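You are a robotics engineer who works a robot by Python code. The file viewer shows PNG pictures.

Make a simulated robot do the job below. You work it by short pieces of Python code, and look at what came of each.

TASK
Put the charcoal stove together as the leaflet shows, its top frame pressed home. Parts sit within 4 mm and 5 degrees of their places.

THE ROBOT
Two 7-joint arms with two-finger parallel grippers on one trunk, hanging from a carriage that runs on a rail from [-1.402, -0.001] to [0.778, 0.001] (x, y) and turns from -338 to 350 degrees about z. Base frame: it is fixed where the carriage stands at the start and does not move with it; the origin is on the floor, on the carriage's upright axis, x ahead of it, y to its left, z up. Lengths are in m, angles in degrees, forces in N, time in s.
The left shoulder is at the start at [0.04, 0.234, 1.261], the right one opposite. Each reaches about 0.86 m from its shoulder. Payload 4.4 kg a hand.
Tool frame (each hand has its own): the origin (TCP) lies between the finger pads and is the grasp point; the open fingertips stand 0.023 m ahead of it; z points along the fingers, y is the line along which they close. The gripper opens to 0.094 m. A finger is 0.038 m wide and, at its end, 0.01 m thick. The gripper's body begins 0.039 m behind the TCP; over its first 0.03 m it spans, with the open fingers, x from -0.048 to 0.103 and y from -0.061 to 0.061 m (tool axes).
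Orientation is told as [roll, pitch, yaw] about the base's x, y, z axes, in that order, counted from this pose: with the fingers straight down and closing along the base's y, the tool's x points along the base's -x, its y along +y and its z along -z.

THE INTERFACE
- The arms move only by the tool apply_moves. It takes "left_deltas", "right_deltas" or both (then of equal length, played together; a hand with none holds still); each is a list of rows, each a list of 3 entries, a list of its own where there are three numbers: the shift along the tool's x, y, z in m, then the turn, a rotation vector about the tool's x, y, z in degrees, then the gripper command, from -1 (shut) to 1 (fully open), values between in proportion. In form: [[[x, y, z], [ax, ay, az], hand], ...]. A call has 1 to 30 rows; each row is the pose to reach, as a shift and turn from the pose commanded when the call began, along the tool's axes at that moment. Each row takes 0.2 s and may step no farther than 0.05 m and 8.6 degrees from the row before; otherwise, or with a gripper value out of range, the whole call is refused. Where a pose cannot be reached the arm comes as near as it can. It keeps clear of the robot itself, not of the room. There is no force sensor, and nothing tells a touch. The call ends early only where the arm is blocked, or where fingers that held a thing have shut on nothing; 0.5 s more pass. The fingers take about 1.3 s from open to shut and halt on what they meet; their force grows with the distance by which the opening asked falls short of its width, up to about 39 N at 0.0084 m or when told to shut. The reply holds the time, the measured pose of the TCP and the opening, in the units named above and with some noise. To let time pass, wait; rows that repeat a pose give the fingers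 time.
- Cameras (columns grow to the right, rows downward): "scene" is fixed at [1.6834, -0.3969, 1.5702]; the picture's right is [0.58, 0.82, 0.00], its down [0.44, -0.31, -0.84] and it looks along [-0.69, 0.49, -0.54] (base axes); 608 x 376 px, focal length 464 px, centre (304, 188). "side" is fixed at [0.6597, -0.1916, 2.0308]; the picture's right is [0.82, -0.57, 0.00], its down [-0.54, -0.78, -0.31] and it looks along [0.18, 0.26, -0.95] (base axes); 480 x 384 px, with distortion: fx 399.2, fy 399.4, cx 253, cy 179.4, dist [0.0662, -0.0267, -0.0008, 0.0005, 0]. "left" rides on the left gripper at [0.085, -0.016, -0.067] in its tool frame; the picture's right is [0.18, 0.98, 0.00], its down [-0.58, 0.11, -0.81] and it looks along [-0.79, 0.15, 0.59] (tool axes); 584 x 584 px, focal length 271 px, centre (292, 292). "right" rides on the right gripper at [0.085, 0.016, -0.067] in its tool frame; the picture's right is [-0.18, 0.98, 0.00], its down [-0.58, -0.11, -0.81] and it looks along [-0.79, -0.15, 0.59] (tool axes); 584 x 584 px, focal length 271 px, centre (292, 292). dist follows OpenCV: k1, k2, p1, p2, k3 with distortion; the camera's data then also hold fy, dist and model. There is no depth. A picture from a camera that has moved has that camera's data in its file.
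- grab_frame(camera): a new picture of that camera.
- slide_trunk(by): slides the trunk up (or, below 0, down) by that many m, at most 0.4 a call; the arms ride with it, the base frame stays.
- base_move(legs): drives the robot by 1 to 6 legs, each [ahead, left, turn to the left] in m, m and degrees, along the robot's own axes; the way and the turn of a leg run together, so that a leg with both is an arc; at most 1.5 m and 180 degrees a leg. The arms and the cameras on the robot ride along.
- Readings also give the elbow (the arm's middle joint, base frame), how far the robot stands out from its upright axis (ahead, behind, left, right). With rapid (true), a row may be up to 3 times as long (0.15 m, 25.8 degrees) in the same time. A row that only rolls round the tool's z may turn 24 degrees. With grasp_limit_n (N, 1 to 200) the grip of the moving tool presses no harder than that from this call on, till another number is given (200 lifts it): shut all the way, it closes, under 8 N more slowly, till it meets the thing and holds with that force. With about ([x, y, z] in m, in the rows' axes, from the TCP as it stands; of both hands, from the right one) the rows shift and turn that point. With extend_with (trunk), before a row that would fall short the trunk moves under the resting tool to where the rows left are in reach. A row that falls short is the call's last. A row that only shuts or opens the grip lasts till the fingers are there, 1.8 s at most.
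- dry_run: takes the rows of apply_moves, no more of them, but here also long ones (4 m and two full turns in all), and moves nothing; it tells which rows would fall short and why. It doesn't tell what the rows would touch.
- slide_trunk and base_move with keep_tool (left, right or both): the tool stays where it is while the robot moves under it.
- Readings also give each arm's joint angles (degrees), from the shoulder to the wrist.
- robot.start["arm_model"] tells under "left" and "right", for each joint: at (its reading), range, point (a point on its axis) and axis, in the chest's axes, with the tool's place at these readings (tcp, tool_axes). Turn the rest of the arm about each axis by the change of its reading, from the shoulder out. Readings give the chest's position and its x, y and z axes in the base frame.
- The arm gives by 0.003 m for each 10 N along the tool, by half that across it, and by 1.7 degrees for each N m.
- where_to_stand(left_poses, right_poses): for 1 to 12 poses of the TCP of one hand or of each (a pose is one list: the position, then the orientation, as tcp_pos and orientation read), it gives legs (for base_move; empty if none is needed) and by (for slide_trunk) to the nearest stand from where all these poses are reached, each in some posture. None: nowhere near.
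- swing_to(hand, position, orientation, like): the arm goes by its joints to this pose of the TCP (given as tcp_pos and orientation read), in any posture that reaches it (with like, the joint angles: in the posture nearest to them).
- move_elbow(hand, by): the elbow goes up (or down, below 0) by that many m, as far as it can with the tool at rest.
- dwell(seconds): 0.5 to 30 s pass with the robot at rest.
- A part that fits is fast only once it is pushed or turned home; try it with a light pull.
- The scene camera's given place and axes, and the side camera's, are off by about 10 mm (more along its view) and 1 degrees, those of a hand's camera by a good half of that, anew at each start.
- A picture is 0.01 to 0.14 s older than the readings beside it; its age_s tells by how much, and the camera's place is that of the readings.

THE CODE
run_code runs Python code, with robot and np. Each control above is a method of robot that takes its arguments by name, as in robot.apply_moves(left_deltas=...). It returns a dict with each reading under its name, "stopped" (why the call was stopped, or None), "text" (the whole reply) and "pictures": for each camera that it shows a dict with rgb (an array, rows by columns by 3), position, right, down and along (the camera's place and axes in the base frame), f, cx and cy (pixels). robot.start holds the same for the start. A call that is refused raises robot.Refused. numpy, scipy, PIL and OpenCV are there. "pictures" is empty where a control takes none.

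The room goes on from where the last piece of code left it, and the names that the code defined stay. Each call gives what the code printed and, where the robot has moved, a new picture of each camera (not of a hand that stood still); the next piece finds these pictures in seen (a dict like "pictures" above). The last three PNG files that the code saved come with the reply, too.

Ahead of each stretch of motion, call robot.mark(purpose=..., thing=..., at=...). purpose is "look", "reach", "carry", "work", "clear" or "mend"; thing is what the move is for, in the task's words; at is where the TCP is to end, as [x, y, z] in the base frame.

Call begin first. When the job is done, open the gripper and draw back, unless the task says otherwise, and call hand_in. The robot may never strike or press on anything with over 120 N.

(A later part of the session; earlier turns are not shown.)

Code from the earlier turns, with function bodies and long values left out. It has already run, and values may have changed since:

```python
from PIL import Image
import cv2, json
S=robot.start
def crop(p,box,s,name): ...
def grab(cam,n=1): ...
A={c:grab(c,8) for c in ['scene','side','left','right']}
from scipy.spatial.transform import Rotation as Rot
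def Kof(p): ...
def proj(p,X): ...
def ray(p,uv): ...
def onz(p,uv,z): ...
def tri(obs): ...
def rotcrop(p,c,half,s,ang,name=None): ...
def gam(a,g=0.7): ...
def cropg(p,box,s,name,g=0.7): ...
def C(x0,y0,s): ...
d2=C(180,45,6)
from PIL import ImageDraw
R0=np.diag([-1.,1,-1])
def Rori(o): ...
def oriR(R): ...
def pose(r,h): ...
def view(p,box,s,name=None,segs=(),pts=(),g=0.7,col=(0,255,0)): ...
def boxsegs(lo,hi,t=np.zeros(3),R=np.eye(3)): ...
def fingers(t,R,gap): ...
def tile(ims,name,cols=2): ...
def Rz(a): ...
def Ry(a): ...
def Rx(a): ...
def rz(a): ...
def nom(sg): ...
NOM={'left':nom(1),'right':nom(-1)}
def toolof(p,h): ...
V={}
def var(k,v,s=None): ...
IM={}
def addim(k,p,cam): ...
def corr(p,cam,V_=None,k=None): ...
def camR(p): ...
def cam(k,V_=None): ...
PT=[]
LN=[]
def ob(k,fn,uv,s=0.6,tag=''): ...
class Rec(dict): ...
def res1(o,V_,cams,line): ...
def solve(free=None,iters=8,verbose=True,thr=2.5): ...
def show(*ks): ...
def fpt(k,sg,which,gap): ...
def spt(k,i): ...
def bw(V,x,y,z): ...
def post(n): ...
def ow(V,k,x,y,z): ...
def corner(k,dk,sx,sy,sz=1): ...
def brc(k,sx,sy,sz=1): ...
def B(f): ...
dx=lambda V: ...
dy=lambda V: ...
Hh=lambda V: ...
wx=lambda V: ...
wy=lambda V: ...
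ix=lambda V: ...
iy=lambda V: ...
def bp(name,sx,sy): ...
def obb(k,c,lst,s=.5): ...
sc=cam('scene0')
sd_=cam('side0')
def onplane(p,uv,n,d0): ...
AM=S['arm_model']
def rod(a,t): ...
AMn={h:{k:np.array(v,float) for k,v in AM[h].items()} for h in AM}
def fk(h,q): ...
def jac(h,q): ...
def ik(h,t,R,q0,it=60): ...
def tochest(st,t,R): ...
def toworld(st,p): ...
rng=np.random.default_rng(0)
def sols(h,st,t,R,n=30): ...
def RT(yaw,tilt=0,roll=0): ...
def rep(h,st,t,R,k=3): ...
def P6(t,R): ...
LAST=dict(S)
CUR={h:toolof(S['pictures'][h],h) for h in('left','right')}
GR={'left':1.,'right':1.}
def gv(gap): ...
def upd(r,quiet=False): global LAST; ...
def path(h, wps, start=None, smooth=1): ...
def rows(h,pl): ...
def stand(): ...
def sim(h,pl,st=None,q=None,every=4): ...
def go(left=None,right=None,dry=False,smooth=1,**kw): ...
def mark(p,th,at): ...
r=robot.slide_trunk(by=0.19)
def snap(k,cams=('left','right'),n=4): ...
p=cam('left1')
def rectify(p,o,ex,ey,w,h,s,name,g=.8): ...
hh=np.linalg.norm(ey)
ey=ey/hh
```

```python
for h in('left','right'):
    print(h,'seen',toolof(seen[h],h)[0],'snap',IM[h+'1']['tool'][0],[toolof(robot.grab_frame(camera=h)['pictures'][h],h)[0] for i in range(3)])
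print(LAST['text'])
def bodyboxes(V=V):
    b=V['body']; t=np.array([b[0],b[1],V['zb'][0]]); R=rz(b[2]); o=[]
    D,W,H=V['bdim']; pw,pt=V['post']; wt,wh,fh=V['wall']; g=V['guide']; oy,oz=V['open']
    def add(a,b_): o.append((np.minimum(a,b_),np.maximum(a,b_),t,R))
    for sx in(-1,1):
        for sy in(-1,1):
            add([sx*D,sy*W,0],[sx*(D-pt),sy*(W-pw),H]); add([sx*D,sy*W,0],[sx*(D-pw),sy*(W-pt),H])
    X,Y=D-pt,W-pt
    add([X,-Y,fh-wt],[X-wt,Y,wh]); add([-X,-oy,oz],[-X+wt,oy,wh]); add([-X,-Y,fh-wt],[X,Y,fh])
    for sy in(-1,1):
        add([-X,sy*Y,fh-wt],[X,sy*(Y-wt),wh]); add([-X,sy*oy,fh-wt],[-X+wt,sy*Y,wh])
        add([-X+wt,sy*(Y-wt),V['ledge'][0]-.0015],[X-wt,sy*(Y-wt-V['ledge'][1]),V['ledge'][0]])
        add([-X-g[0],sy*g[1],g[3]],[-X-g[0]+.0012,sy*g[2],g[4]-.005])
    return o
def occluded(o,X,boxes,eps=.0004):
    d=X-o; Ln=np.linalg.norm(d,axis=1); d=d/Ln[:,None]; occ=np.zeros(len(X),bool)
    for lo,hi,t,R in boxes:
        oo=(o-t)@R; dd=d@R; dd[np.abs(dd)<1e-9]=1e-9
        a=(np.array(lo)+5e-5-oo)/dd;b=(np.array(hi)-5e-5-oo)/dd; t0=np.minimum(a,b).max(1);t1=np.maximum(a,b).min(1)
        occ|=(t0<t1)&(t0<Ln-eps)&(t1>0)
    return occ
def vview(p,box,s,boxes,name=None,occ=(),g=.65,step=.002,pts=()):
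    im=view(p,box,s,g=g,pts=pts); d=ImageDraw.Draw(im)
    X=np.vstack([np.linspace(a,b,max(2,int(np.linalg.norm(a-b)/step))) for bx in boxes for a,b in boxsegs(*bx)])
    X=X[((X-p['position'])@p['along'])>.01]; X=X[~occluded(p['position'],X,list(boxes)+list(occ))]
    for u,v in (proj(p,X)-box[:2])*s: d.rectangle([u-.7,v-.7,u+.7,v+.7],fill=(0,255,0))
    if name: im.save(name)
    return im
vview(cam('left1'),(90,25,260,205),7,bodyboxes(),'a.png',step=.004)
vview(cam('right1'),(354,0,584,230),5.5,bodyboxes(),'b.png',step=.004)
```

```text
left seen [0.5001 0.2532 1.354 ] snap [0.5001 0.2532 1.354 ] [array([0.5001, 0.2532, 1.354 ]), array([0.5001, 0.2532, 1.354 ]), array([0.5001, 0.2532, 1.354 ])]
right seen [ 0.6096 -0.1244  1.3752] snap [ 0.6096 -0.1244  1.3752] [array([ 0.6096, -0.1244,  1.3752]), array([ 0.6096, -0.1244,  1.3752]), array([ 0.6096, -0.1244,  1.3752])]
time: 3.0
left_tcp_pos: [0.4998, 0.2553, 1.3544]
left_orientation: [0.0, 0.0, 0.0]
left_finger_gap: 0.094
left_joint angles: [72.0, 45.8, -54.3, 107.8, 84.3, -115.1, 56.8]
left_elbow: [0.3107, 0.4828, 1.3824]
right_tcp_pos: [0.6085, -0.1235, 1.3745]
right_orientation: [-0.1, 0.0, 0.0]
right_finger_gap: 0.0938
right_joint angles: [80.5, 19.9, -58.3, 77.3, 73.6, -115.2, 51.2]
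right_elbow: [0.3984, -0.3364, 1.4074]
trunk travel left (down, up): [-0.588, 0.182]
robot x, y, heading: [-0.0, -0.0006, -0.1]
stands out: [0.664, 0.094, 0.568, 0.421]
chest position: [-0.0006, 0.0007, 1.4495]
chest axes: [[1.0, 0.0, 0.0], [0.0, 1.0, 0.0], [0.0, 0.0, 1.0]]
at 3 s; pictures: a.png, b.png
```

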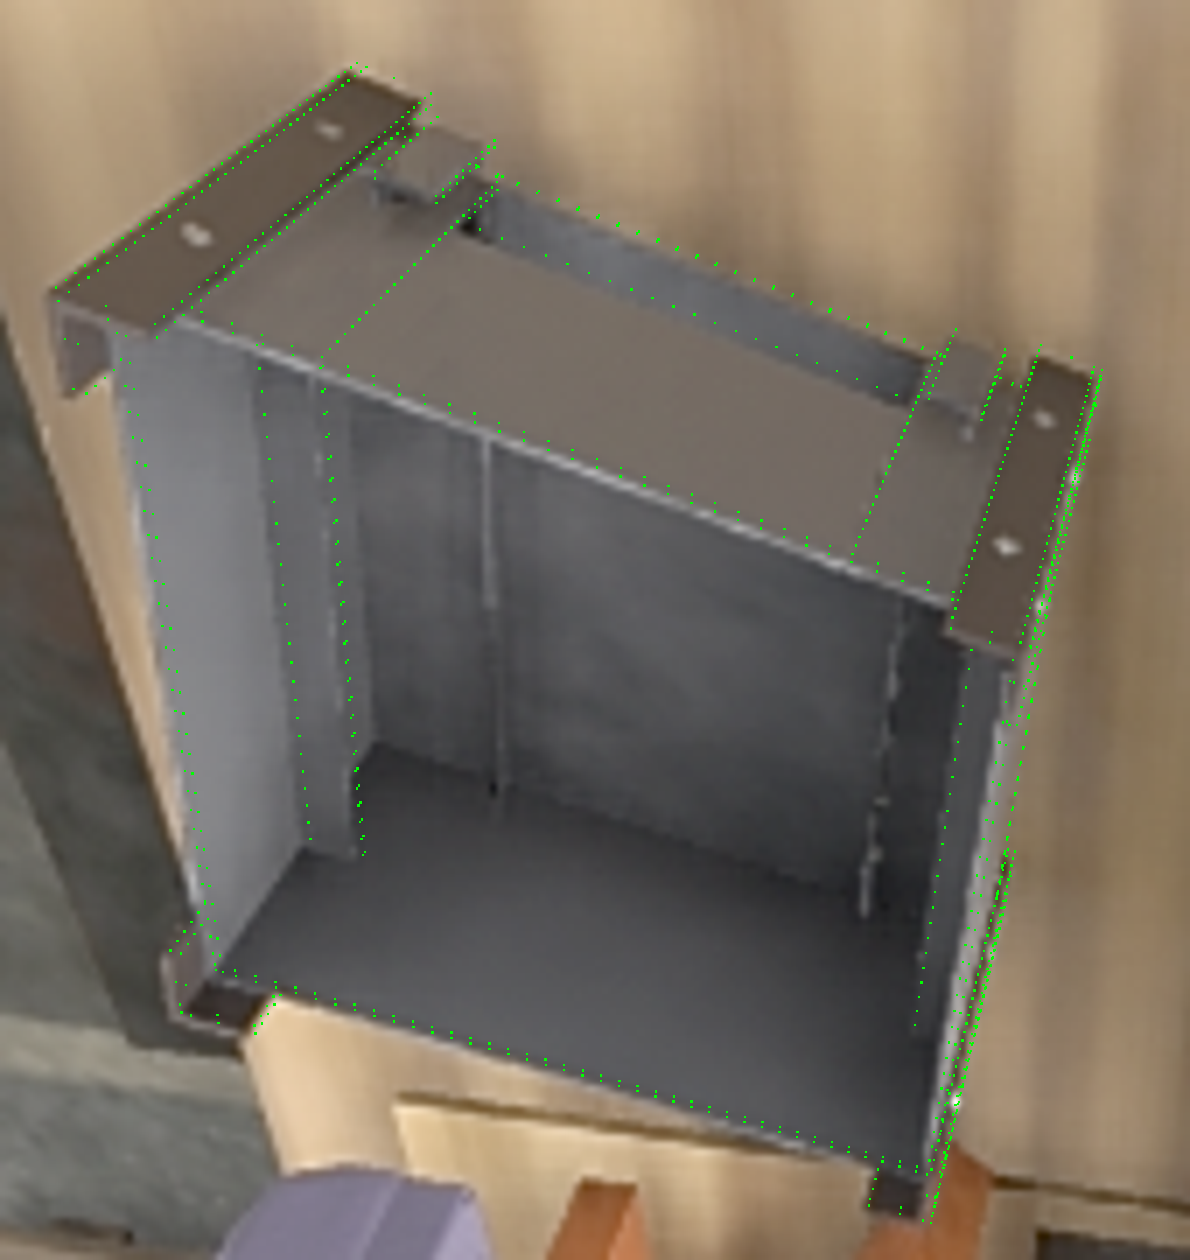

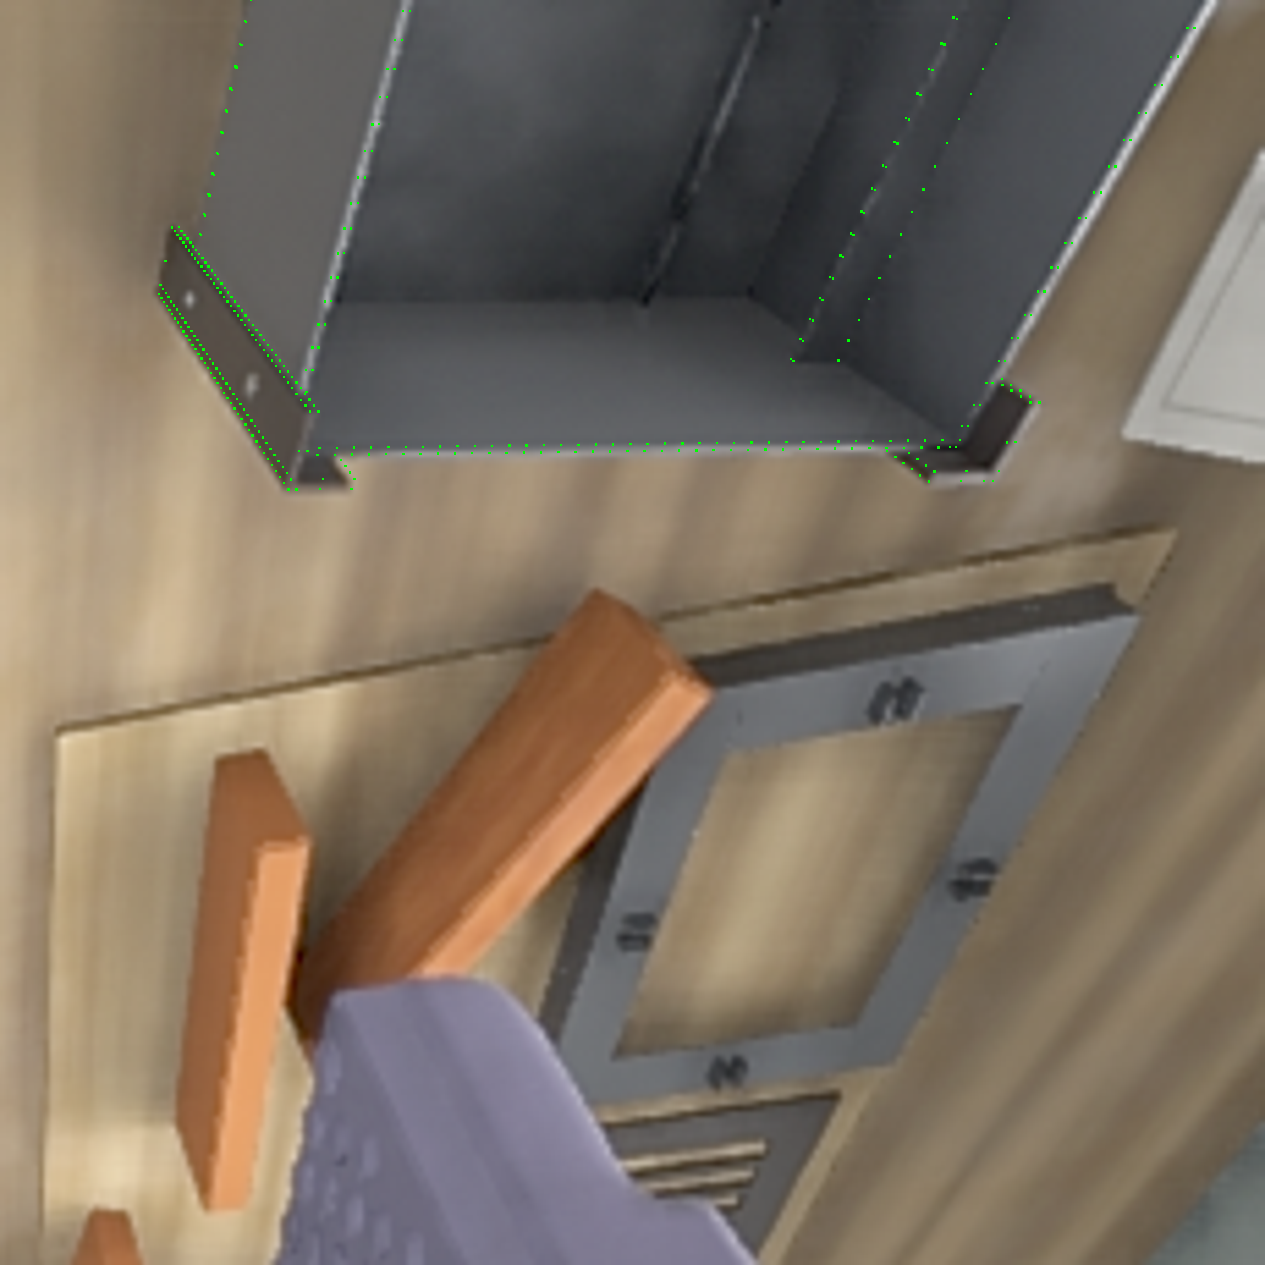

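```python
def fuse(p,h,r):
    t,R=toolof(p,h)
    if h+'_tcp_pos' not in r: return t,R
    t2,R2=pose(r,h); return (t+t2)/2,Rot.from_matrix([R,R2]).mean().as_matrix()
def addim(k,p,cam,r=None):
    q=dict(p); q['cam']=cam; q['R']=camR(p)
    if cam in NOM:
        t,R=fuse(p,cam,r or LAST); q['tool']=(t,R); q['position']=t+R@NOM[cam][0]; q['R']=R@NOM[cam][1]; q['right'],q['down'],q['along']=q['R'].T
        q['gap']=(r or LAST).get(cam+'_finger_gap'); var('i_'+k,np.zeros(6),np.array([.0005]*3+[.05]*3))
    IM[k]=q
def upd(r,quiet=False):
    global LAST
    LAST=r
    for h in('left','right'):
        p=r['pictures'].get(h) or robot.grab_frame(camera=h)['pictures'][h]
        CUR[h]=fuse(p,h,r)
        if not quiet and h+'_tcp_pos' in r: print(h,CUR[h][0],oriR(CUR[h][1]).round(2),'read',r[h+'_tcp_pos'],'gap',r[h+'_finger_gap'],'\n    q',r[h+'_joint angles'],'elbow',r[h+'_elbow'])
    print('t',r['time'],'stopped',r['stopped'],'base',r.get('robot x, y, heading'),'chest',r.get('chest position'))
    if r['stopped']: print(r['text'])
for h in NOM: addim(h+'0',A[h],h,S); addim(h+'1',IM[h+'1'],h)
c=C(90,25,7)
obb('left1',c,[('pt',-1,-1,(44,292)),('pb',-1,-1,(349,66)),('pby',-1,-1,(427,99)),('rx0',-1,-1,(328,129)),('rx1',-1,-1,(196,234)),('rx0',-1,1,(1044,419)),('rx1',-1,1,(1006,546)),('pb',-1,1,(1098,376)),('pby',-1,1,(1035,353)),('pt',-1,1,(1020,655)),('pty',-1,1,(944,628)),('pt',1,-1,(172,1020)),('pty',1,-1,(247,1040)),('pt',1,1,(925,1226)),('pty',1,1,(866,1212)),('if',1,-1,(373,740)),('lw',1,-1,(303,846)),('lf',1,-1,(357,858)),('ry1',1,1,(955,1101)),('ry0',-1,1,(1075,476)),('ry1',-1,1,(1041,607)),('ot',-1,-1,(450,226))])
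ob('left1',corner('mat','matd',-1,-1),c(393,1103),.6,'matNL')
c=C(354,0,5.5)
obb('right1',c,[('pb',1,-1,(158,287)),('pbx',1,-1,(170,224)),('ry0',1,-1,(190,299)),('ry1',1,-1,(252,385)),('pt',1,-1,(288,494)),('pty',1,-1,(352,493)),('pt',1,1,(997,482)),('ptx',1,1,(1042,403)),('pty',1,1,(931,485)),('if',1,1,(750,292)),('lf',1,1,(792,362))])
for fn,uv in [(corner('mat','matd',-1,-1),(57,738)),(corner('mat','matd',-1,1),(1176,528)),(corner('fr','frd',-1,1),(1142,614)),(corner('fr','frd',1,1),(897,1062)),(corner('gr','grd',-1,1),(840,1095)),
  (brc('L2',-1,-1),(256,846)),(brc('L2',-1,1),(312,836)),(brc('L2',1,-1),(208,1212)),(brc('L2',1,1),(246,1209)),(brc('L2',-1,-1,0),(215,757)),(brc('L2',-1,1,0),(264,747)),(brc('L1',-1,-1,0),(595,586)),(brc('L1',-1,1),(717,690))]: ob('right1',fn,c(*uv),.6,'r1')
solve(); show('zb','zm','body','bdim','post','wall','open','guide','ledge','riv','c_left','c_right','brd','frd','grd','L1','L2')
mark('reach','ash pan',[1.40,.272,.877])
a=np.radians(22)
r=robot.base_move(legs=[[0,0,-22],[.772*np.cos(a),.772*np.sin(a),0]]); upd(r); snap(2)
```

```text
rms 0.6 456
zb [0.8484] +- [0.0011]
zm [0.0076] +- [0.001]
body [ 0.6349  0.1093 -9.0287] +- [0.0006 0.0003 0.0932]
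bdim [0.0684 0.0833 0.1606] +- [0.0001 0.0001 0.0006]
post [0.0151 0.002 ] +- [0.0002 0.0002]
wall [0.0015 0.1445 0.0264] +- [0.0003 0.0007 0.0008]
open [0.047  0.0587] +- [0.0002 0.0009]
guide [0.004  0.0499 0.0615 0.0195 0.0677 0.003 ] +- [0.0005 0.0003 0.0003 0.0011 0.0009 0.0005]
ledge [0.0839 0.0122] +- [0.0008 0.0004]
riv [0.0409 0.116  0.0082 0.0007] +- [0.0006 0.0006 0.0002 0.0002]
c_left [ 0.0053 -0.0009  0.0007  0.214   0.367   0.5416] +- [0.0005 0.0006 0.0009 0.0699 0.0888 0.0708]
c_right [ 0.0025 -0.0009  0.0126 -0.3644  0.5794 -0.6628] +- [0.0005 0.0006 0.0008 0.0856 0.0885 0.0651]
brd [0.0793 0.0452 0.0083 0.0697] +- [0.0004 0.0005 0.0002 0.0009]
frd [0.0853 0.0704 0.0212] +- [0.0005 0.0005 0.001 ]
grd [0.0781 0.0628 0.0054] +- [0.0006 0.0006 0.001 ]
L1 [  0.8621   0.1329 -31.2753] +- [0.0011 0.0008 0.3863]
L2 [0.9038 0.0567 0.4231] +- [0.0011 0.0007 0.3023]
left [1.3331 0.0528 1.3537] [  0.04  -0.03 -21.73] read [1.3334, 0.0539, 1.3545] gap 0.094 
    q [72.1, 45.8, -54.2, 107.8, 84.4, -115.1, 56.8] elbow [1.2445, 0.3367, 1.3825]
right [ 1.2952 -0.3377  1.3755] [  0.02  -0.02 -21.61] read [1.294, -0.3368, 1.3746] gap 0.0938 
    q [80.5, 19.8, -58.2, 77.2, 73.6, -115.2, 51.2] elbow [1.0228, -0.4589, 1.4078]
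t 8.4 stopped None base [0.7728, 0.0037, -21.8] chest [0.7761, 0.0005, 1.4494]
at 8 s; pictures: scene, right, left, side
```

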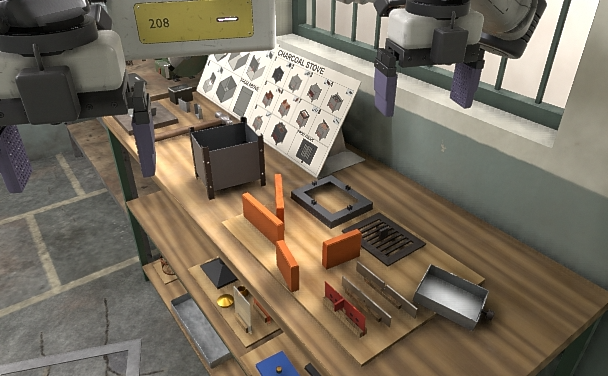

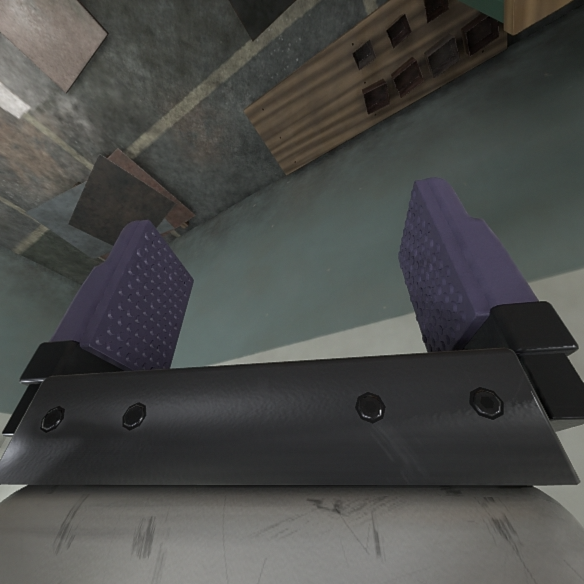

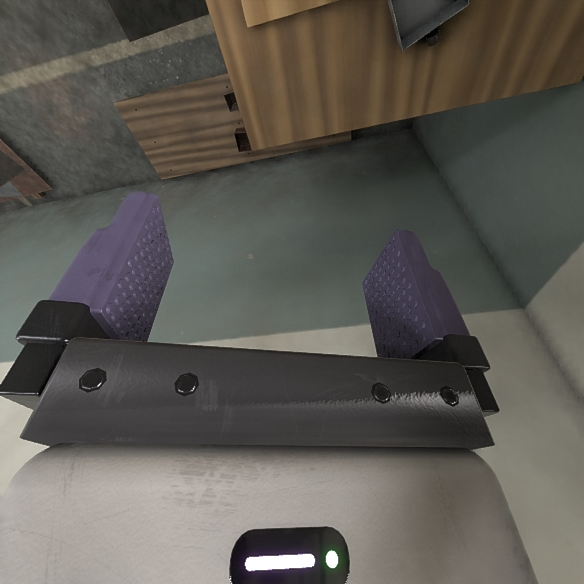

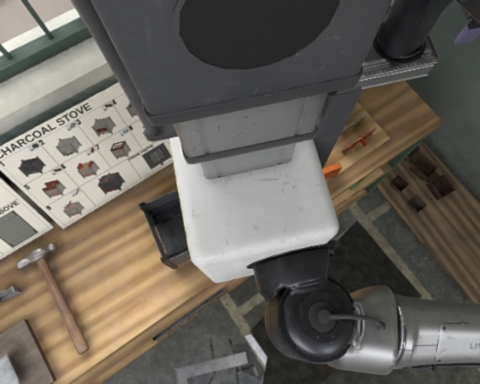

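```python
addim('scene2',grab('scene',4),'scene'); sc2=cam('scene2')
tile([view(sc2,(360,40,490,130),6,segs=fingers(*CUR['left'],.094)),view(sc2,(0,80,170,200),4.6,segs=fingers(*CUR['right'],.094))],'a.png')
view(cam('left2'),(380,0,480,60),12,'b.png',pts=[V['p_panFL'],V['p_panFR'],V['p_knob']],g=.5)
Lw=[([1.40,.265,1.06],RT(-140,4),17,gv(.06)),([1.408,.275,.955],RT(-157.5,6),5)]
Rw=[([1.228,-.075,1.06],RT(78,27),17,gv(.06)),([1.226,-.035,.975],RT(90,30),5)]
go(Lw,Rw,dry=True)
```

```text
left 23 max step 0.022 7.0
   left 3 True [1.347 0.096 1.293] [  65.   54.  -56.  108.   80. -107.   25.] [1.21 0.38 1.36]
   left 7 True [1.363 0.146 1.224] [ 58.  60. -58. 106.  78. -96. -12.] [1.19 0.42 1.35]
   left 11 True [1.378 0.196 1.155] [ 52.  64. -61.  99.  76. -85. -49.] [1.16 0.45 1.35]
   left 15 True [1.394 0.246 1.086] [ 47.  64. -64.  89.  77. -77. -87.] [1.15 0.45 1.33]
   left 19 True [1.404 0.27  1.008] [  44.   59.  -67.   75.   77.  -70. -114.] [1.16 0.43 1.3 ]
   left 22 True [1.408 0.275 0.955] [  42.   53.  -68.   64.   78.  -66. -129.] [1.16 0.4  1.28]
right 23 max step 0.024 6.0
   right 3 True [ 1.281 -0.284  1.311] [  73.   20.  -60.   88.   72. -106.   39.] [ 1.01 -0.46  1.36]
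   right 7 True [ 1.266 -0.222  1.236] [ 65.  20. -64.  95.  68. -94.  23.] [ 1.   -0.45  1.31]
   right 11 True [ 1.25  -0.16   1.162] [ 58.  17. -69.  95.  65. -82.   3.] [ 0.99 -0.43  1.27]
   right 15 True [ 1.234 -0.098  1.088] [ 53.  13. -75.  90.  64. -71. -21.] [ 0.98 -0.39  1.23]
   right 19 True [ 1.227 -0.055  1.018] [ 48.   7. -79.  78.  67. -64. -42.] [ 0.98 -0.35  1.2 ]
   right 22 True [ 1.226 -0.035  0.975] [ 46.   2. -80.  68.  71. -61. -54.] [ 0.98 -0.32  1.19]
every row is in reach
at 8 s; pictures: scene, side, a.png, b.png
```

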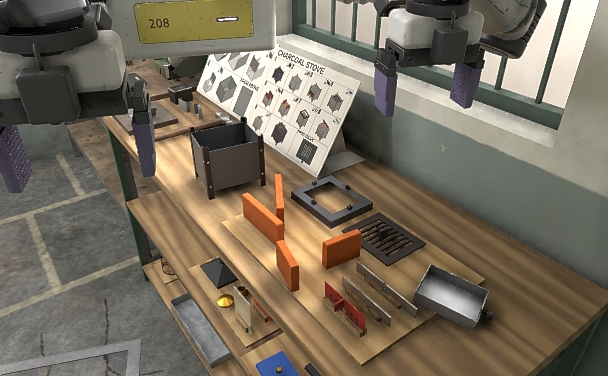

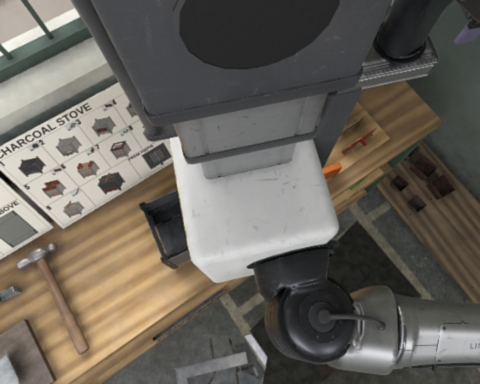

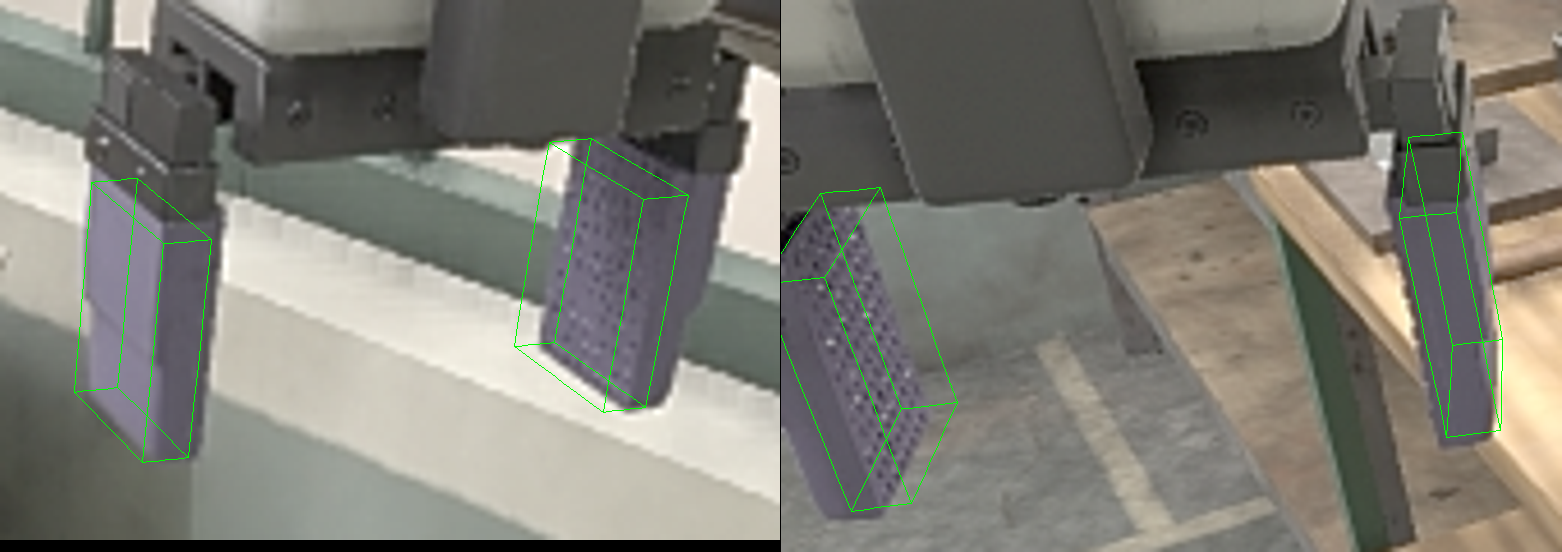

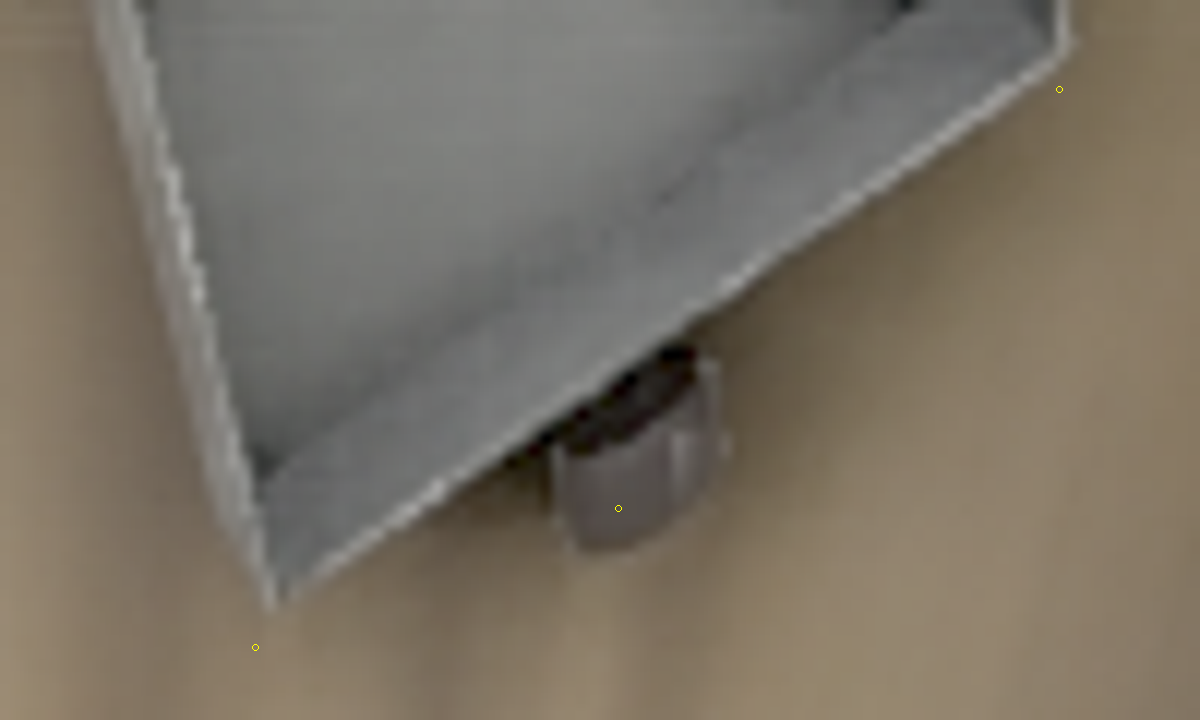

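```python
c=C(360,40,6)
ob('scene2',fpt('left2',1,'n',.094),c(537,345),.8,'sf');ob('scene2',fpt('left2',1,'f',.094),c(628,413),.8,'sf');ob('scene2',fpt('left2',-1,'f',.094),c(200,458),.8,'sf')
c=C(0,80,4.6)
ob('scene2',fpt('right2',-1,'n',.094),c(932-782,408),1,'sf');ob('scene2',fpt('right2',-1,'f',.094),c(884-782,515),1,'sf');ob('scene2',fpt('right2',1,'f',.094),c(1440-782,447),1,'sf')
c=C(380,0,12)
ob('left2',lambda V:V['p_panFR'],c(270,612),.6);ob('left2',lambda V:V['p_panFL'],c(1074,50),.6)
ob('left2',corner('mat','matd',1,-1),(247,26.5),1,'matNR')
solve(); show('zb','zm','body','c_scene','c_left','c_right','p_knob','p_dra','p_drb','p_panFL','p_panFR','p_panBL','p_panBR')
Lw=[([1.395,.215,1.07],RT(-125,4),14,gv(.06)),([1.404,.273,.955],RT(-157.5,6),6)]
Rw=[([1.228,-.085,1.075],RT(70,25),14,gv(.06)),([1.224,-.035,.975],RT(90,30),6)]
mark('reach','ash pan and door',[1.404,.273,.955])
go(Lw,Rw); snap(3,('left','right','scene'))
```

```text
rms 0.6 474
zb [0.8498] +- [0.0009]
zm [0.0082] +- [0.0009]
body [ 0.6341  0.1092 -9.0134] +- [0.0005 0.0003 0.0789]
c_scene [ 0.0106  0.0083  0.0044 -0.0617  0.4821  0.3966] +- [0.0008 0.0008 0.0009 0.0511 0.0464 0.0666]
c_left [ 0.0054 -0.0009  0.0003  0.2181  0.3325  0.5046] +- [0.0004 0.0006 0.0007 0.0677 0.0767 0.0625]
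c_right [ 0.0024 -0.0009  0.0122 -0.3502  0.6414 -0.6712] +- [0.0005 0.0006 0.0007 0.08   0.075  0.0638]
p_knob [1.3923 0.2709 0.8657] +- [0.0013 0.0021 0.0024]
p_dra [1.1655 0.0404 0.9068] +- [0.0015 0.0015 0.0021]
p_drb [1.285  0.0393 0.9127] +- [0.0013 0.0015 0.0021]
p_panFL [1.3597 0.3066 0.8839] +- [0.0009 0.0015 0.0021]
p_panFR [1.395  0.2245 0.8767] +- [0.0009 0.0013 0.002 ]
p_panBL [1.2481 0.2606 0.8964] +- [0.0014 0.0019 0.0022]
p_panBR [1.282  0.177  0.8906] +- [0.0014 0.0018 0.0022]
left [1.4034 0.2714 0.954 ] [  -0.     -6.15 -157.39] read [1.4047, 0.2735, 0.954] gap 0.0601 
    q [44.7, 54.6, -73.5, 65.8, 80.3, -64.0, -126.9] elbow [1.169, 0.407, 1.2822]
right [ 1.2253 -0.0365  0.9749] [  0.18 -30.02  89.69] read [1.2245, -0.0355, 0.9742] gap 0.0598 
    q [49.5, 3.7, -86.6, 69.4, 75.4, -56.4, -52.1] elbow [0.9952, -0.3302, 1.2061]
t 13.1 stopped None base [0.7731, 0.0037, -21.8] chest [0.7756, 0.001, 1.4486]
at 13 s; pictures: scene, right, left, side
```

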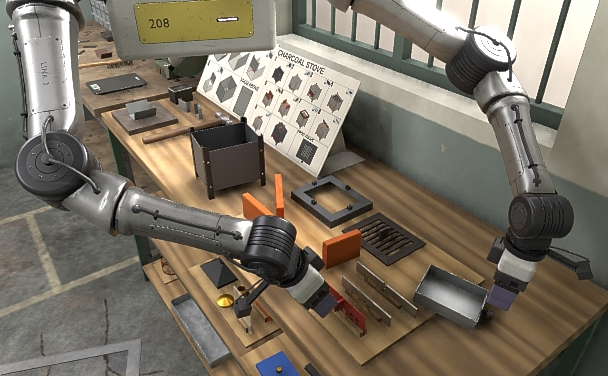

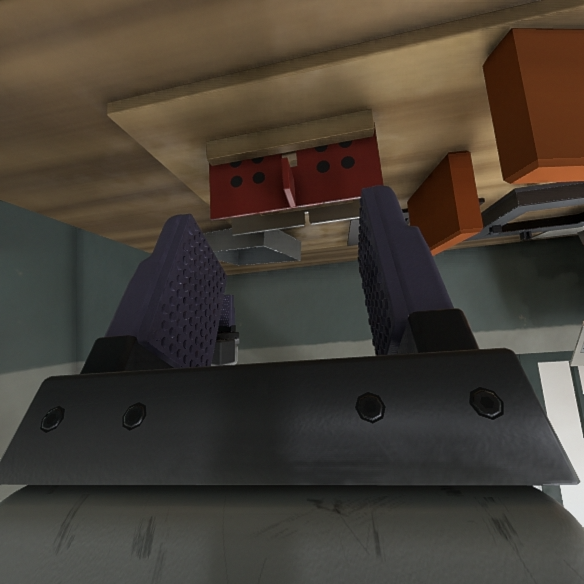

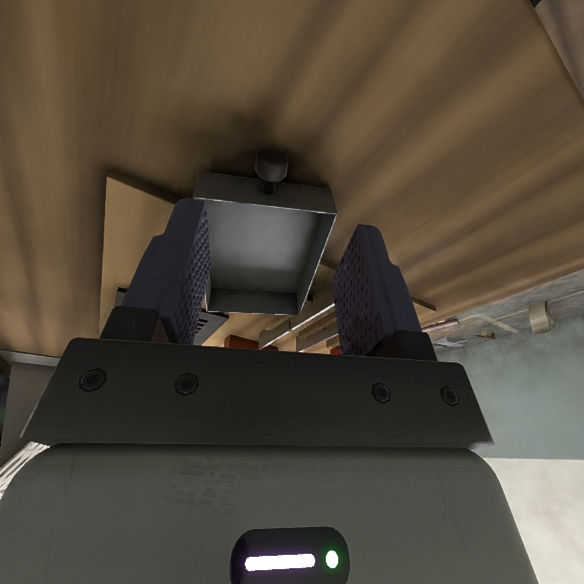

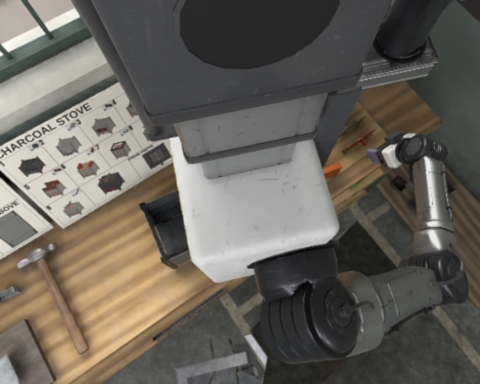

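```python
view(cam('left3'),(180,140,350,325),7,'a.png',g=.5)
view(cam('right3'),(195,100,395,240),7.5,'b.png',g=.5)
tile([view(cam('left3'),(90,155,150,215),8,g=.5),view(cam('right3'),(90,80,150,140),8,g=.5),view(cam('left3'),(390,275,450,335),8,g=.5)],'c.png',3)
```

```text
at 13 s; pictures: a.png, b.png, c.png
```

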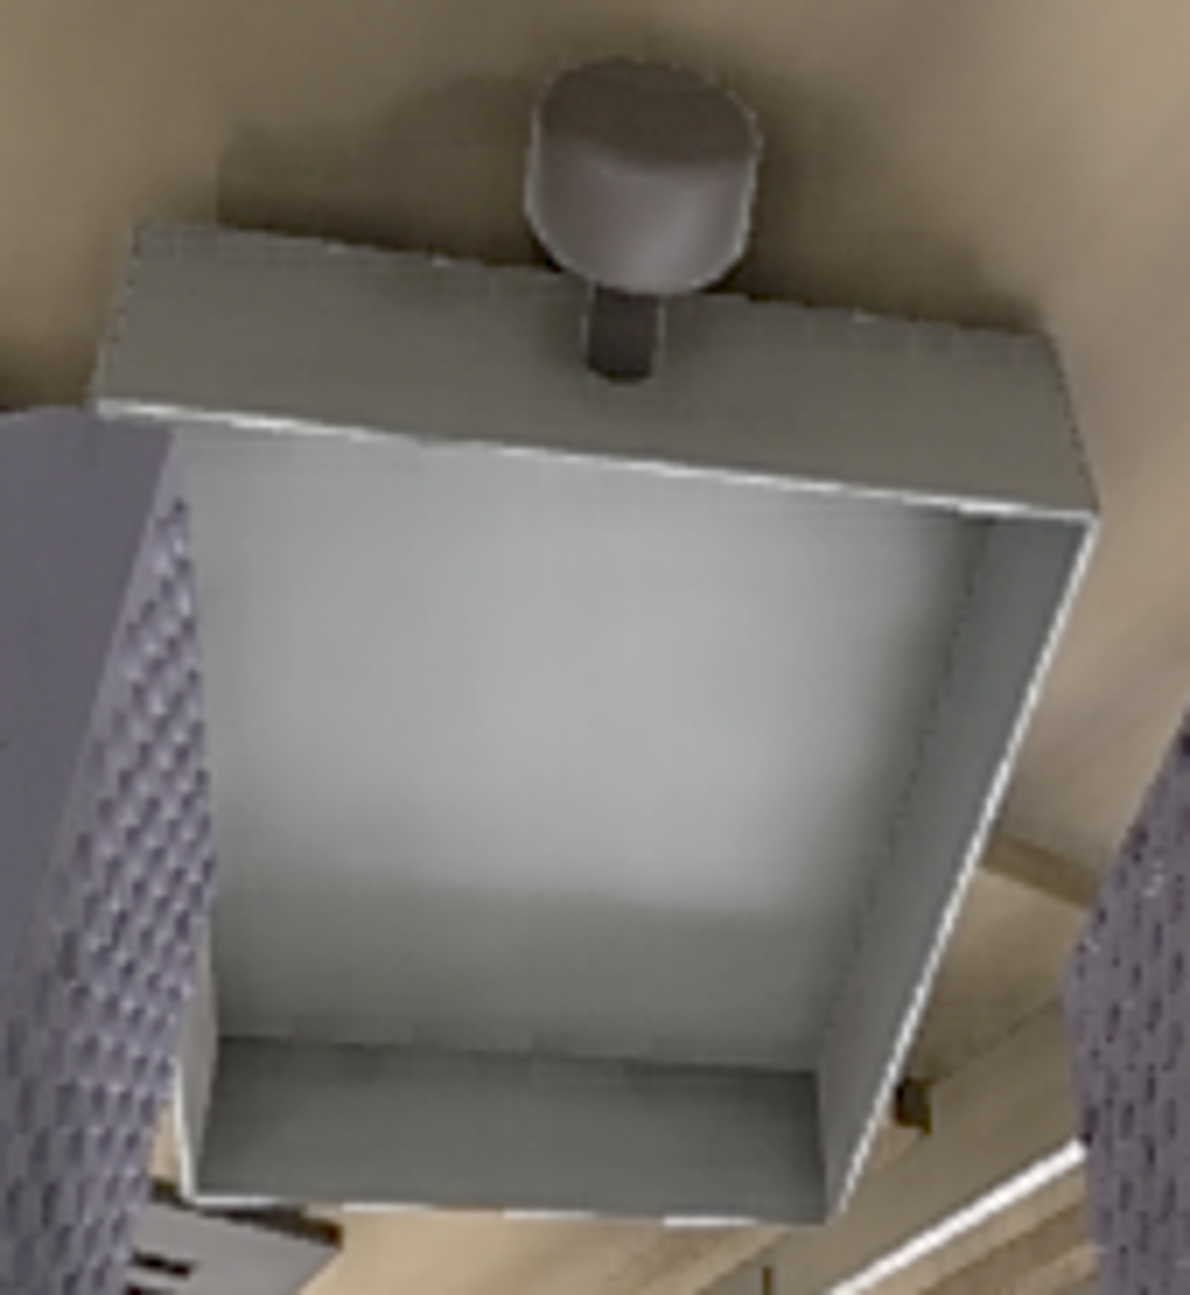

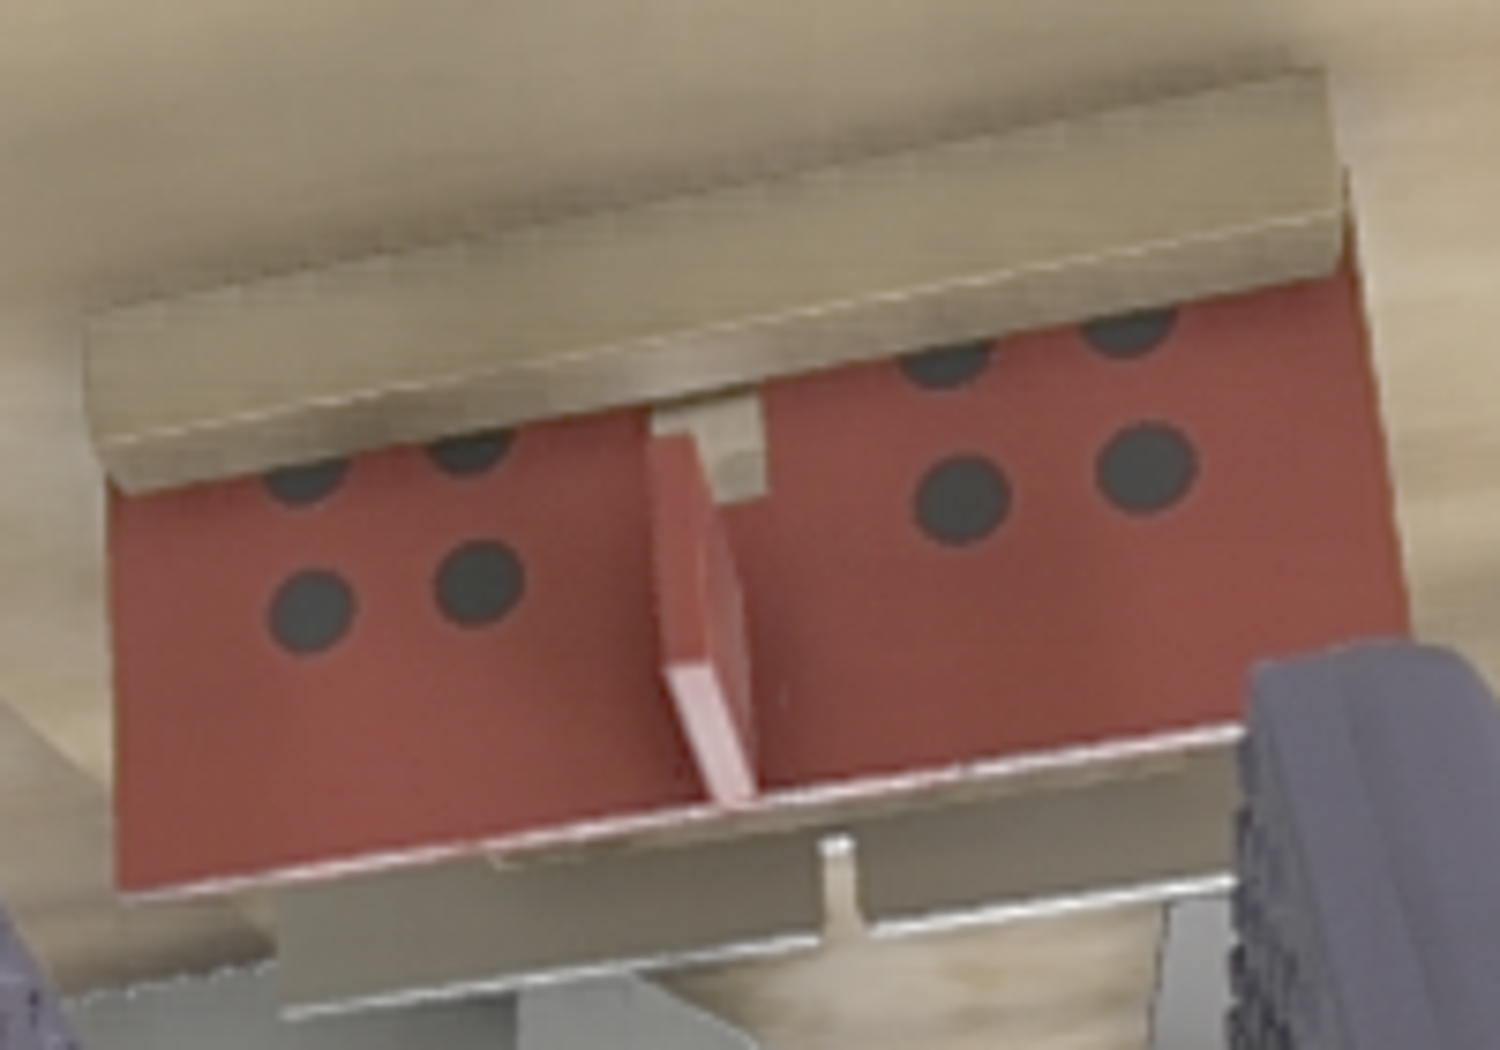

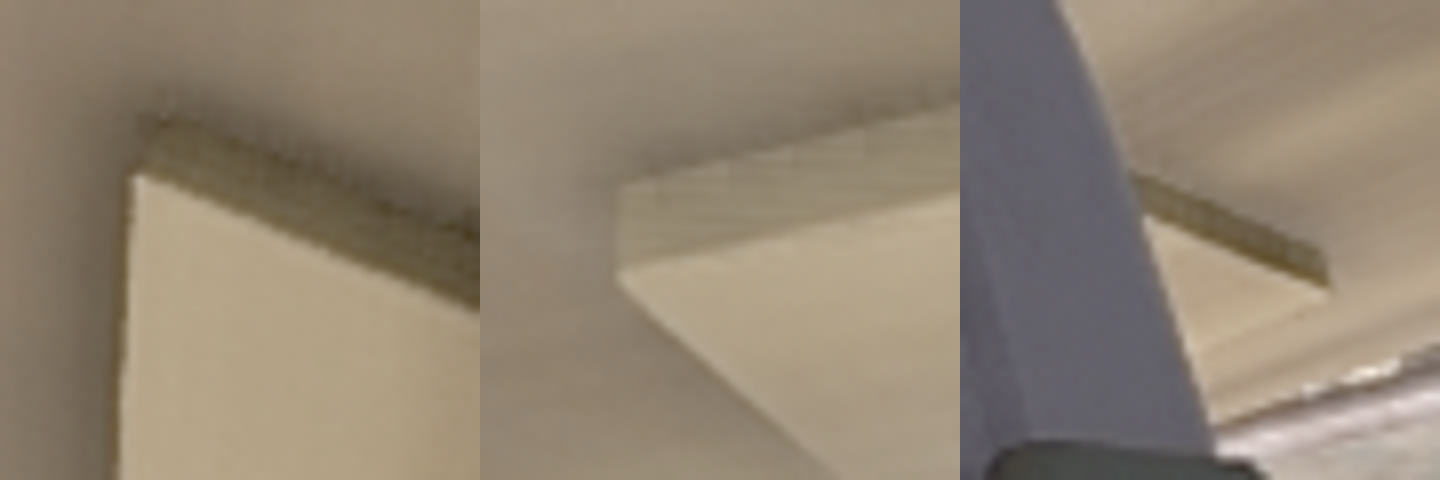

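```python
def R6(b): return rz(b[5])@cv2.Rodrigues(np.radians([0,b[4],0.]))[0]@cv2.Rodrigues(np.radians([b[3],0,0.]))[0]
def O(k,f,img=None):
    # point of a part whose pose V[k] is in the world, or in the tool frame of image img
    def fn(V):
        b=V[k]; X=b[:3]+R6(b)@np.array(f(V),float)
        if img: t,R=toolc(img,V); X=t+R@R0@X
        return X
    return fn
def toolc(k,V_=None):
    V_=V_ or V; p=IM[k]; d=V_['i_'+k]; R=p['R']@cv2.Rodrigues(np.radians(d[3:]))[0]; pos=p['position']+p['R']@d[:3]
    t,Rn=NOM[p['cam']]; Rt=R@Rn.T; return pos-Rt@t,Rt
def obl(k,fa,fb,uvs,s=.5,tag=''):
    p=IM[k]; uv=np.array(uvs,float).reshape(-1,2)
    n=cv2.undistortPoints(uv.reshape(-1,1,2),Kof(p),np.array(p.get('dist',np.zeros(5)))).reshape(-1,2)
    LN.append((k,lambda V:(fa(V),fb(V)),n,s,tag))
var('pan',[1.375,.265,.85,0,-6,-157.5]); var('pand',[.124,.045,.028]); var('knob',[.009,.012,.024,.014])
pc=lambda fx,sy,fz,ins=0:(lambda V:(fx*V['pand'][0]+ins*(1-2*fx),sy*(V['pand'][1]-ins),fz*V['pand'][2]+ins*(1-fz)))
kn=lambda i,sy,sz:(lambda V:(-V['knob'][i],sy*V['knob'][0],V['knob'][3]+sz*V['knob'][0]))
PT[:]=[o for o in PT if not(o[4][:3] in('pan','kno','dra','drb') or (o[0]=='left2' and o[4]==''))]
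for k in [k for k in V if k[:5] in('p_pan','p_kno','p_dra','p_drb')]: del V[k]
def obo(k,c,key,lst,s=.5,img=None):
    for i,(f,uv) in enumerate(lst): ob(k,O(key,f,img),c(*uv),s,f'{key}#{i}')
obo('left3',C(180,140,7),'pan',[(pc(0,-1,1),(88,402)),(pc(0,1,1),(1100,512)),(pc(0,-1,0),(137,220)),(pc(0,1,0),(1052,337)),(pc(1,-1,1),(183,1203)),(pc(1,1,1),(837,1226)),(pc(1,-1,0,.001),(217,1036)),(pc(1,1,0,.001),(818,1071))])
obo('left3',C(180,140,7),'pan',[(kn(2,0,-1),(648,57)),(kn(2,0,1),(650,168)),(kn(1,0,1),(637,297)),(kn(1,-1,0),(530,210)),(kn(1,1,0),(745,238))],1)
obo('left2',C(380,0,12),'pan',[(pc(0,1,1),(270,612)),(pc(0,-1,1),(1074,50)),(kn(2,-1,0),(728,440)),(kn(1,-1,0),(715,355))],.7)
obo('scene0',C(405,255,11),'pan',[(pc(1,-1,1),(283,96)),(pc(0,-1,1),(923,388)),(pc(0,1,1),(790,742)),(pc(1,1,1),(112,405)),(pc(1,1,0),(84,500)),(pc(0,1,0),(742,836))])
obo('side0',d2,'pan',[(pc(1,-1,1),(848,234)),(pc(1,1,1),(993,314)),(pc(0,-1,1),(954,86)),(pc(0,1,1),(1096,162))],.7)
var('door',[1.225,.04,.908,0,0,90]); var('doord',[.06,.05,.0015],np.array([1,1,.0003])); var('hole',[.024,.04,.027]); var('tab',[.025,.002,.02]); var('notch',[.0055,.027])
dc=lambda sy,fz=0:(lambda V:(0,sy*V['doord'][0],-fz*V['doord'][1]))
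dh=lambda sy,i:(lambda V:(-.0002,sy*V['hole'][i],-V['hole'][2]))
dt=lambda fx,sy,fz:(lambda V:(-fx*V['tab'][0],sy*V['tab'][1],-fz*V['tab'][2]))
c=C(195,100,7.5)
obo('right3',c,'door',[(dc(-1),(118,889)),(dh(-1,1),(311,612)),(dh(-1,0),(479,583)),(dh(1,0),(962,500)),(dh(1,1),(1146,468)),(dt(1,-1,0),(664,665)),(dt(1,1,0),(707,660)),(dt(1,-1,1),(652,437)),(dt(1,1,1),(692,431)),(dt(0,-1,0),(719,799)),(dt(0,1,0),(756,793)),(lambda V:(0,V['notch'][0],-V['notch'][1]),(769,496))],.4)
obl('right3',O('door',dc(-1)),O('door',dc(-1,1)),[c(105,480)]); obl('right3',O('door',dc(1)),O('door',dc(1,1)),[c(1348,170),c(1412,635)]); obl('right3',O('door',dc(1)),O('door',dc(-1)),[c(1235,724)])
obo('scene0',C(315,250,11),'door',[(dc(1),(107,342)),(dc(-1),(553,738)),(dh(1,1),(178,503)),(dh(-1,0),(401,710)),(dh(-1,1),(463,768)),(dt(1,1,0),(208,597)),(dt(1,-1,0),(221,606)),(dt(1,-1,1),(221,678)),(dc(-1,1),(533,947))])
mb=lambda sx,sy:(lambda V:corner('mat','matd',sx,sy)(V)-[0,0,V['zm'][0]])
c=C(90,155,8); ob('left3',corner('mat','matd',1,1),c(131,173),.4,'m'); ob('left3',mb(1,1),c(146,112),.8,'m')
c=C(90,80,8); ob('right3',corner('mat','matd',1,-1),c(135,272),.4,'m'); ob('right3',mb(1,-1),c(137,186),.4,'m')
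c=C(390,275,8); ob('left3',corner('mat','matd',1,-1),c(375,292),.4,'m'); ob('left3',mb(1,-1),c(364,252),.5,'m')
var('bar1',[1.226,.15,0]); var('bar2',[1.226,.095,0]); var('bard',[.085,.07,.0015,.024],np.array([1,1,.0005,1]))
def barc(k,sx,sy,sz=1): return lambda V:ow(V,k,sx*V['bard'][int(k[3])-1],sy*V['bard'][2],sz*V['bard'][3])
c=C(315,250,11)
for f,uv in [(barc('bar1',-1,0),(468,121)),(barc('bar1',1,0),(1124,653)),(barc('bar1',1,-1,0),(1098,755)),(barc('bar2',-1,0),(308,287)),(barc('bar2',1,0),(840,747)),(barc('bar2',1,-1,0),(818,848))]: ob('scene0',f,c(*uv),.5,'bar')
c=C(195,100,7.5); ob('right3',barc('bar1',1,0),c(280,1016),.5,'bar'); ob('right3',barc('bar1',0,0),c(845,938),.5,'bar')
solve(); show('zb','zm','body','bdim','wall','open','guide','c_scene','c_left','c_right','pan','pand','knob','door','doord','hole','tab','notch','bar1','bar2','bard','i_left3','i_right3')
```

```text
rms 0.58 570
  big right1 pb1,-1 [0.1 1.3]
zb [0.8505] +- [0.0007]
zm [0.0071] +- [0.0003]
body [ 0.634   0.1093 -9.0414] +- [0.0004 0.0002 0.0671]
bdim [0.0683 0.0831 0.1596] +- [0.0001 0.0001 0.0004]
wall [0.0015 0.1436 0.026 ] +- [0.0003 0.0006 0.0007]
open [0.0469 0.0581] +- [0.0002 0.0009]
guide [0.004  0.0498 0.0613 0.0191 0.067  0.003 ] +- [0.0005 0.0003 0.0003 0.001  0.0009 0.0005]
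c_scene [ 0.0108  0.0084  0.0038 -0.0492  0.4761  0.4271] +- [0.0008 0.0008 0.0008 0.045  0.0442 0.0526]
c_left [ 0.0054 -0.0007  0.0002  0.19    0.3103  0.5173] +- [0.0004 0.0006 0.0006 0.0598 0.0584 0.0529]
c_right [ 0.0024 -0.0011  0.012  -0.3379  0.6419 -0.6434] +- [0.0004 0.0006 0.0006 0.076  0.0662 0.0593]
pan [   1.3739    0.2659    0.8518   -3.2884   -7.3575 -157.0824] +- [0.0005 0.0005 0.0009 0.2478 0.2697 0.1285]
pand [0.1232 0.0447 0.0287] +- [0.0006 0.0002 0.0004]
knob [0.0096 0.0135 0.0237 0.014 ] +- [0.0003 0.0006 0.0006 0.001 ]
door [ 1.227   0.0381  0.9123  0.1671 -2.2817 90.7341] +- [0.0004 0.0008 0.0007 0.177  0.7874 0.2254]
doord [0.0578 0.0515 0.0015] +- [0.0003 0.0016 0.0003]
hole [0.022  0.0379 0.0241] +- [0.0002 0.0003 0.0003]
tab [0.0232 0.0016 0.0191] +- [0.0006 0.0001 0.0003]
notch [0.0051 0.0278] +- [0.0003 0.0004]
bar1 [1.2257 0.1514 0.4363] +- [0.0006 0.001  0.4918]
bar2 [1.2272 0.0961 0.8831] +- [0.0009 0.001  0.6549]
bard [0.0852 0.0693 0.0013 0.0275] +- [0.0006 0.0008 0.0005 0.0006]
i_left3 [-0.0001  0.0003  0.0001 -0.0113 -0.0092  0.0012] +- [0.0004 0.0004 0.0004 0.048  0.0469 0.0465]
i_right3 [ 0.     -0.0005 -0.0001  0.0245  0.0037  0.0011] +- [0.0004 0.0004 0.0005 0.0489 0.0485 0.0491]
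at 13 s; pictures: none, as the robot has not moved
```

```python
CUR['left']=toolc('left3'); CUR['right']=toolc('right3')
Rp=R6(V['pan']); tp=V['pan'][:3]; Rd=R6(V['door']); td=V['door'][:3]
gL=tp+Rp@[-.0200,0,.0295]; gR=td+Rd@[-.031,0,.0015]
RL=Rp@R0; RR=Rd@Ry(-30)@R0
print(gL,gR,min(min(a[2],b[2]) for a,b in fingers(gL,RL,.036)))
Lw=[(tp+Rp@[-.024,0,.052],RL,3,gv(.036)),(tp+Rp@[-.0225,0,.032],RL,3),(gL,RL,1)]
Rw=[(gR-RR[:,2]*.025,RR,3,gv(.03)),(gR,RR,4)]
mark('reach','ash pan and door',gL)
go(Lw,Rw); snap(4,('left','right','scene'))
def panboxes(t,R):
    L_,W,H=V['pand']; k=V['knob']; e=.001
    return [(np.array(a),np.array(b),t,R) for a,b in [([0,-W,0],[L_,W,e]),([0,-W,0],[e,W,H]),([L_-e,-W,0],[L_,W,H]),([0,-W,0],[L_,-W+e,H]),([0,W-e,0],[L_,W,H]),([-k[2],-k[0],k[3]-.0005],[-k[1],k[0],k[3]+.0005])]]
def doorboxes(t,R):
    W,H,T=V['doord']; a=V['tab']
    return [(np.array([0,-W,-H]),np.array([T,W,0]),t,R),(np.array([-a[0],-a[1],-a[2]]),np.array([0,a[1],0]),t,R)]
vview(cam('left4'),(120,170,440,380),4,panboxes(tp,Rp),'a.png',g=.5,step=.004)
vview(cam('right4'),(120,170,480,380),4,doorboxes(td,Rd),'b.png',g=.5,step=.004)
view(cam('scene4'),(430,260,530,340),10,'c.png')
```

```text
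[1.3963 0.2736 0.8784] [1.2274 0.0071 0.9126] 0.8516127932707558
left [1.3969 0.2744 0.8794] [  -3.13   -7.18 -157.04] read [1.3967, 0.2747, 0.8797] gap 0.036 
    q [41.5, 44.5, -73.6, 48.1, 80.0, -60.9, -134.4] elbow [1.1696, 0.3556, 1.2396]
right [1.226 0.008 0.913] [  0.02 -31.93  90.83] read [1.2255, 0.0084, 0.9117] gap 0.0299 
    q [43.8, -6.5, -85.7, 50.6, 77.7, -51.4, -64.7] elbow [0.9895, -0.2576, 1.1852]
t 15.0 stopped None base [0.7731, 0.0037, -21.8] chest [0.7756, 0.0009, 1.4486]
at 15 s; pictures: scene, right, left, side, a.png, b.png, c.png
```

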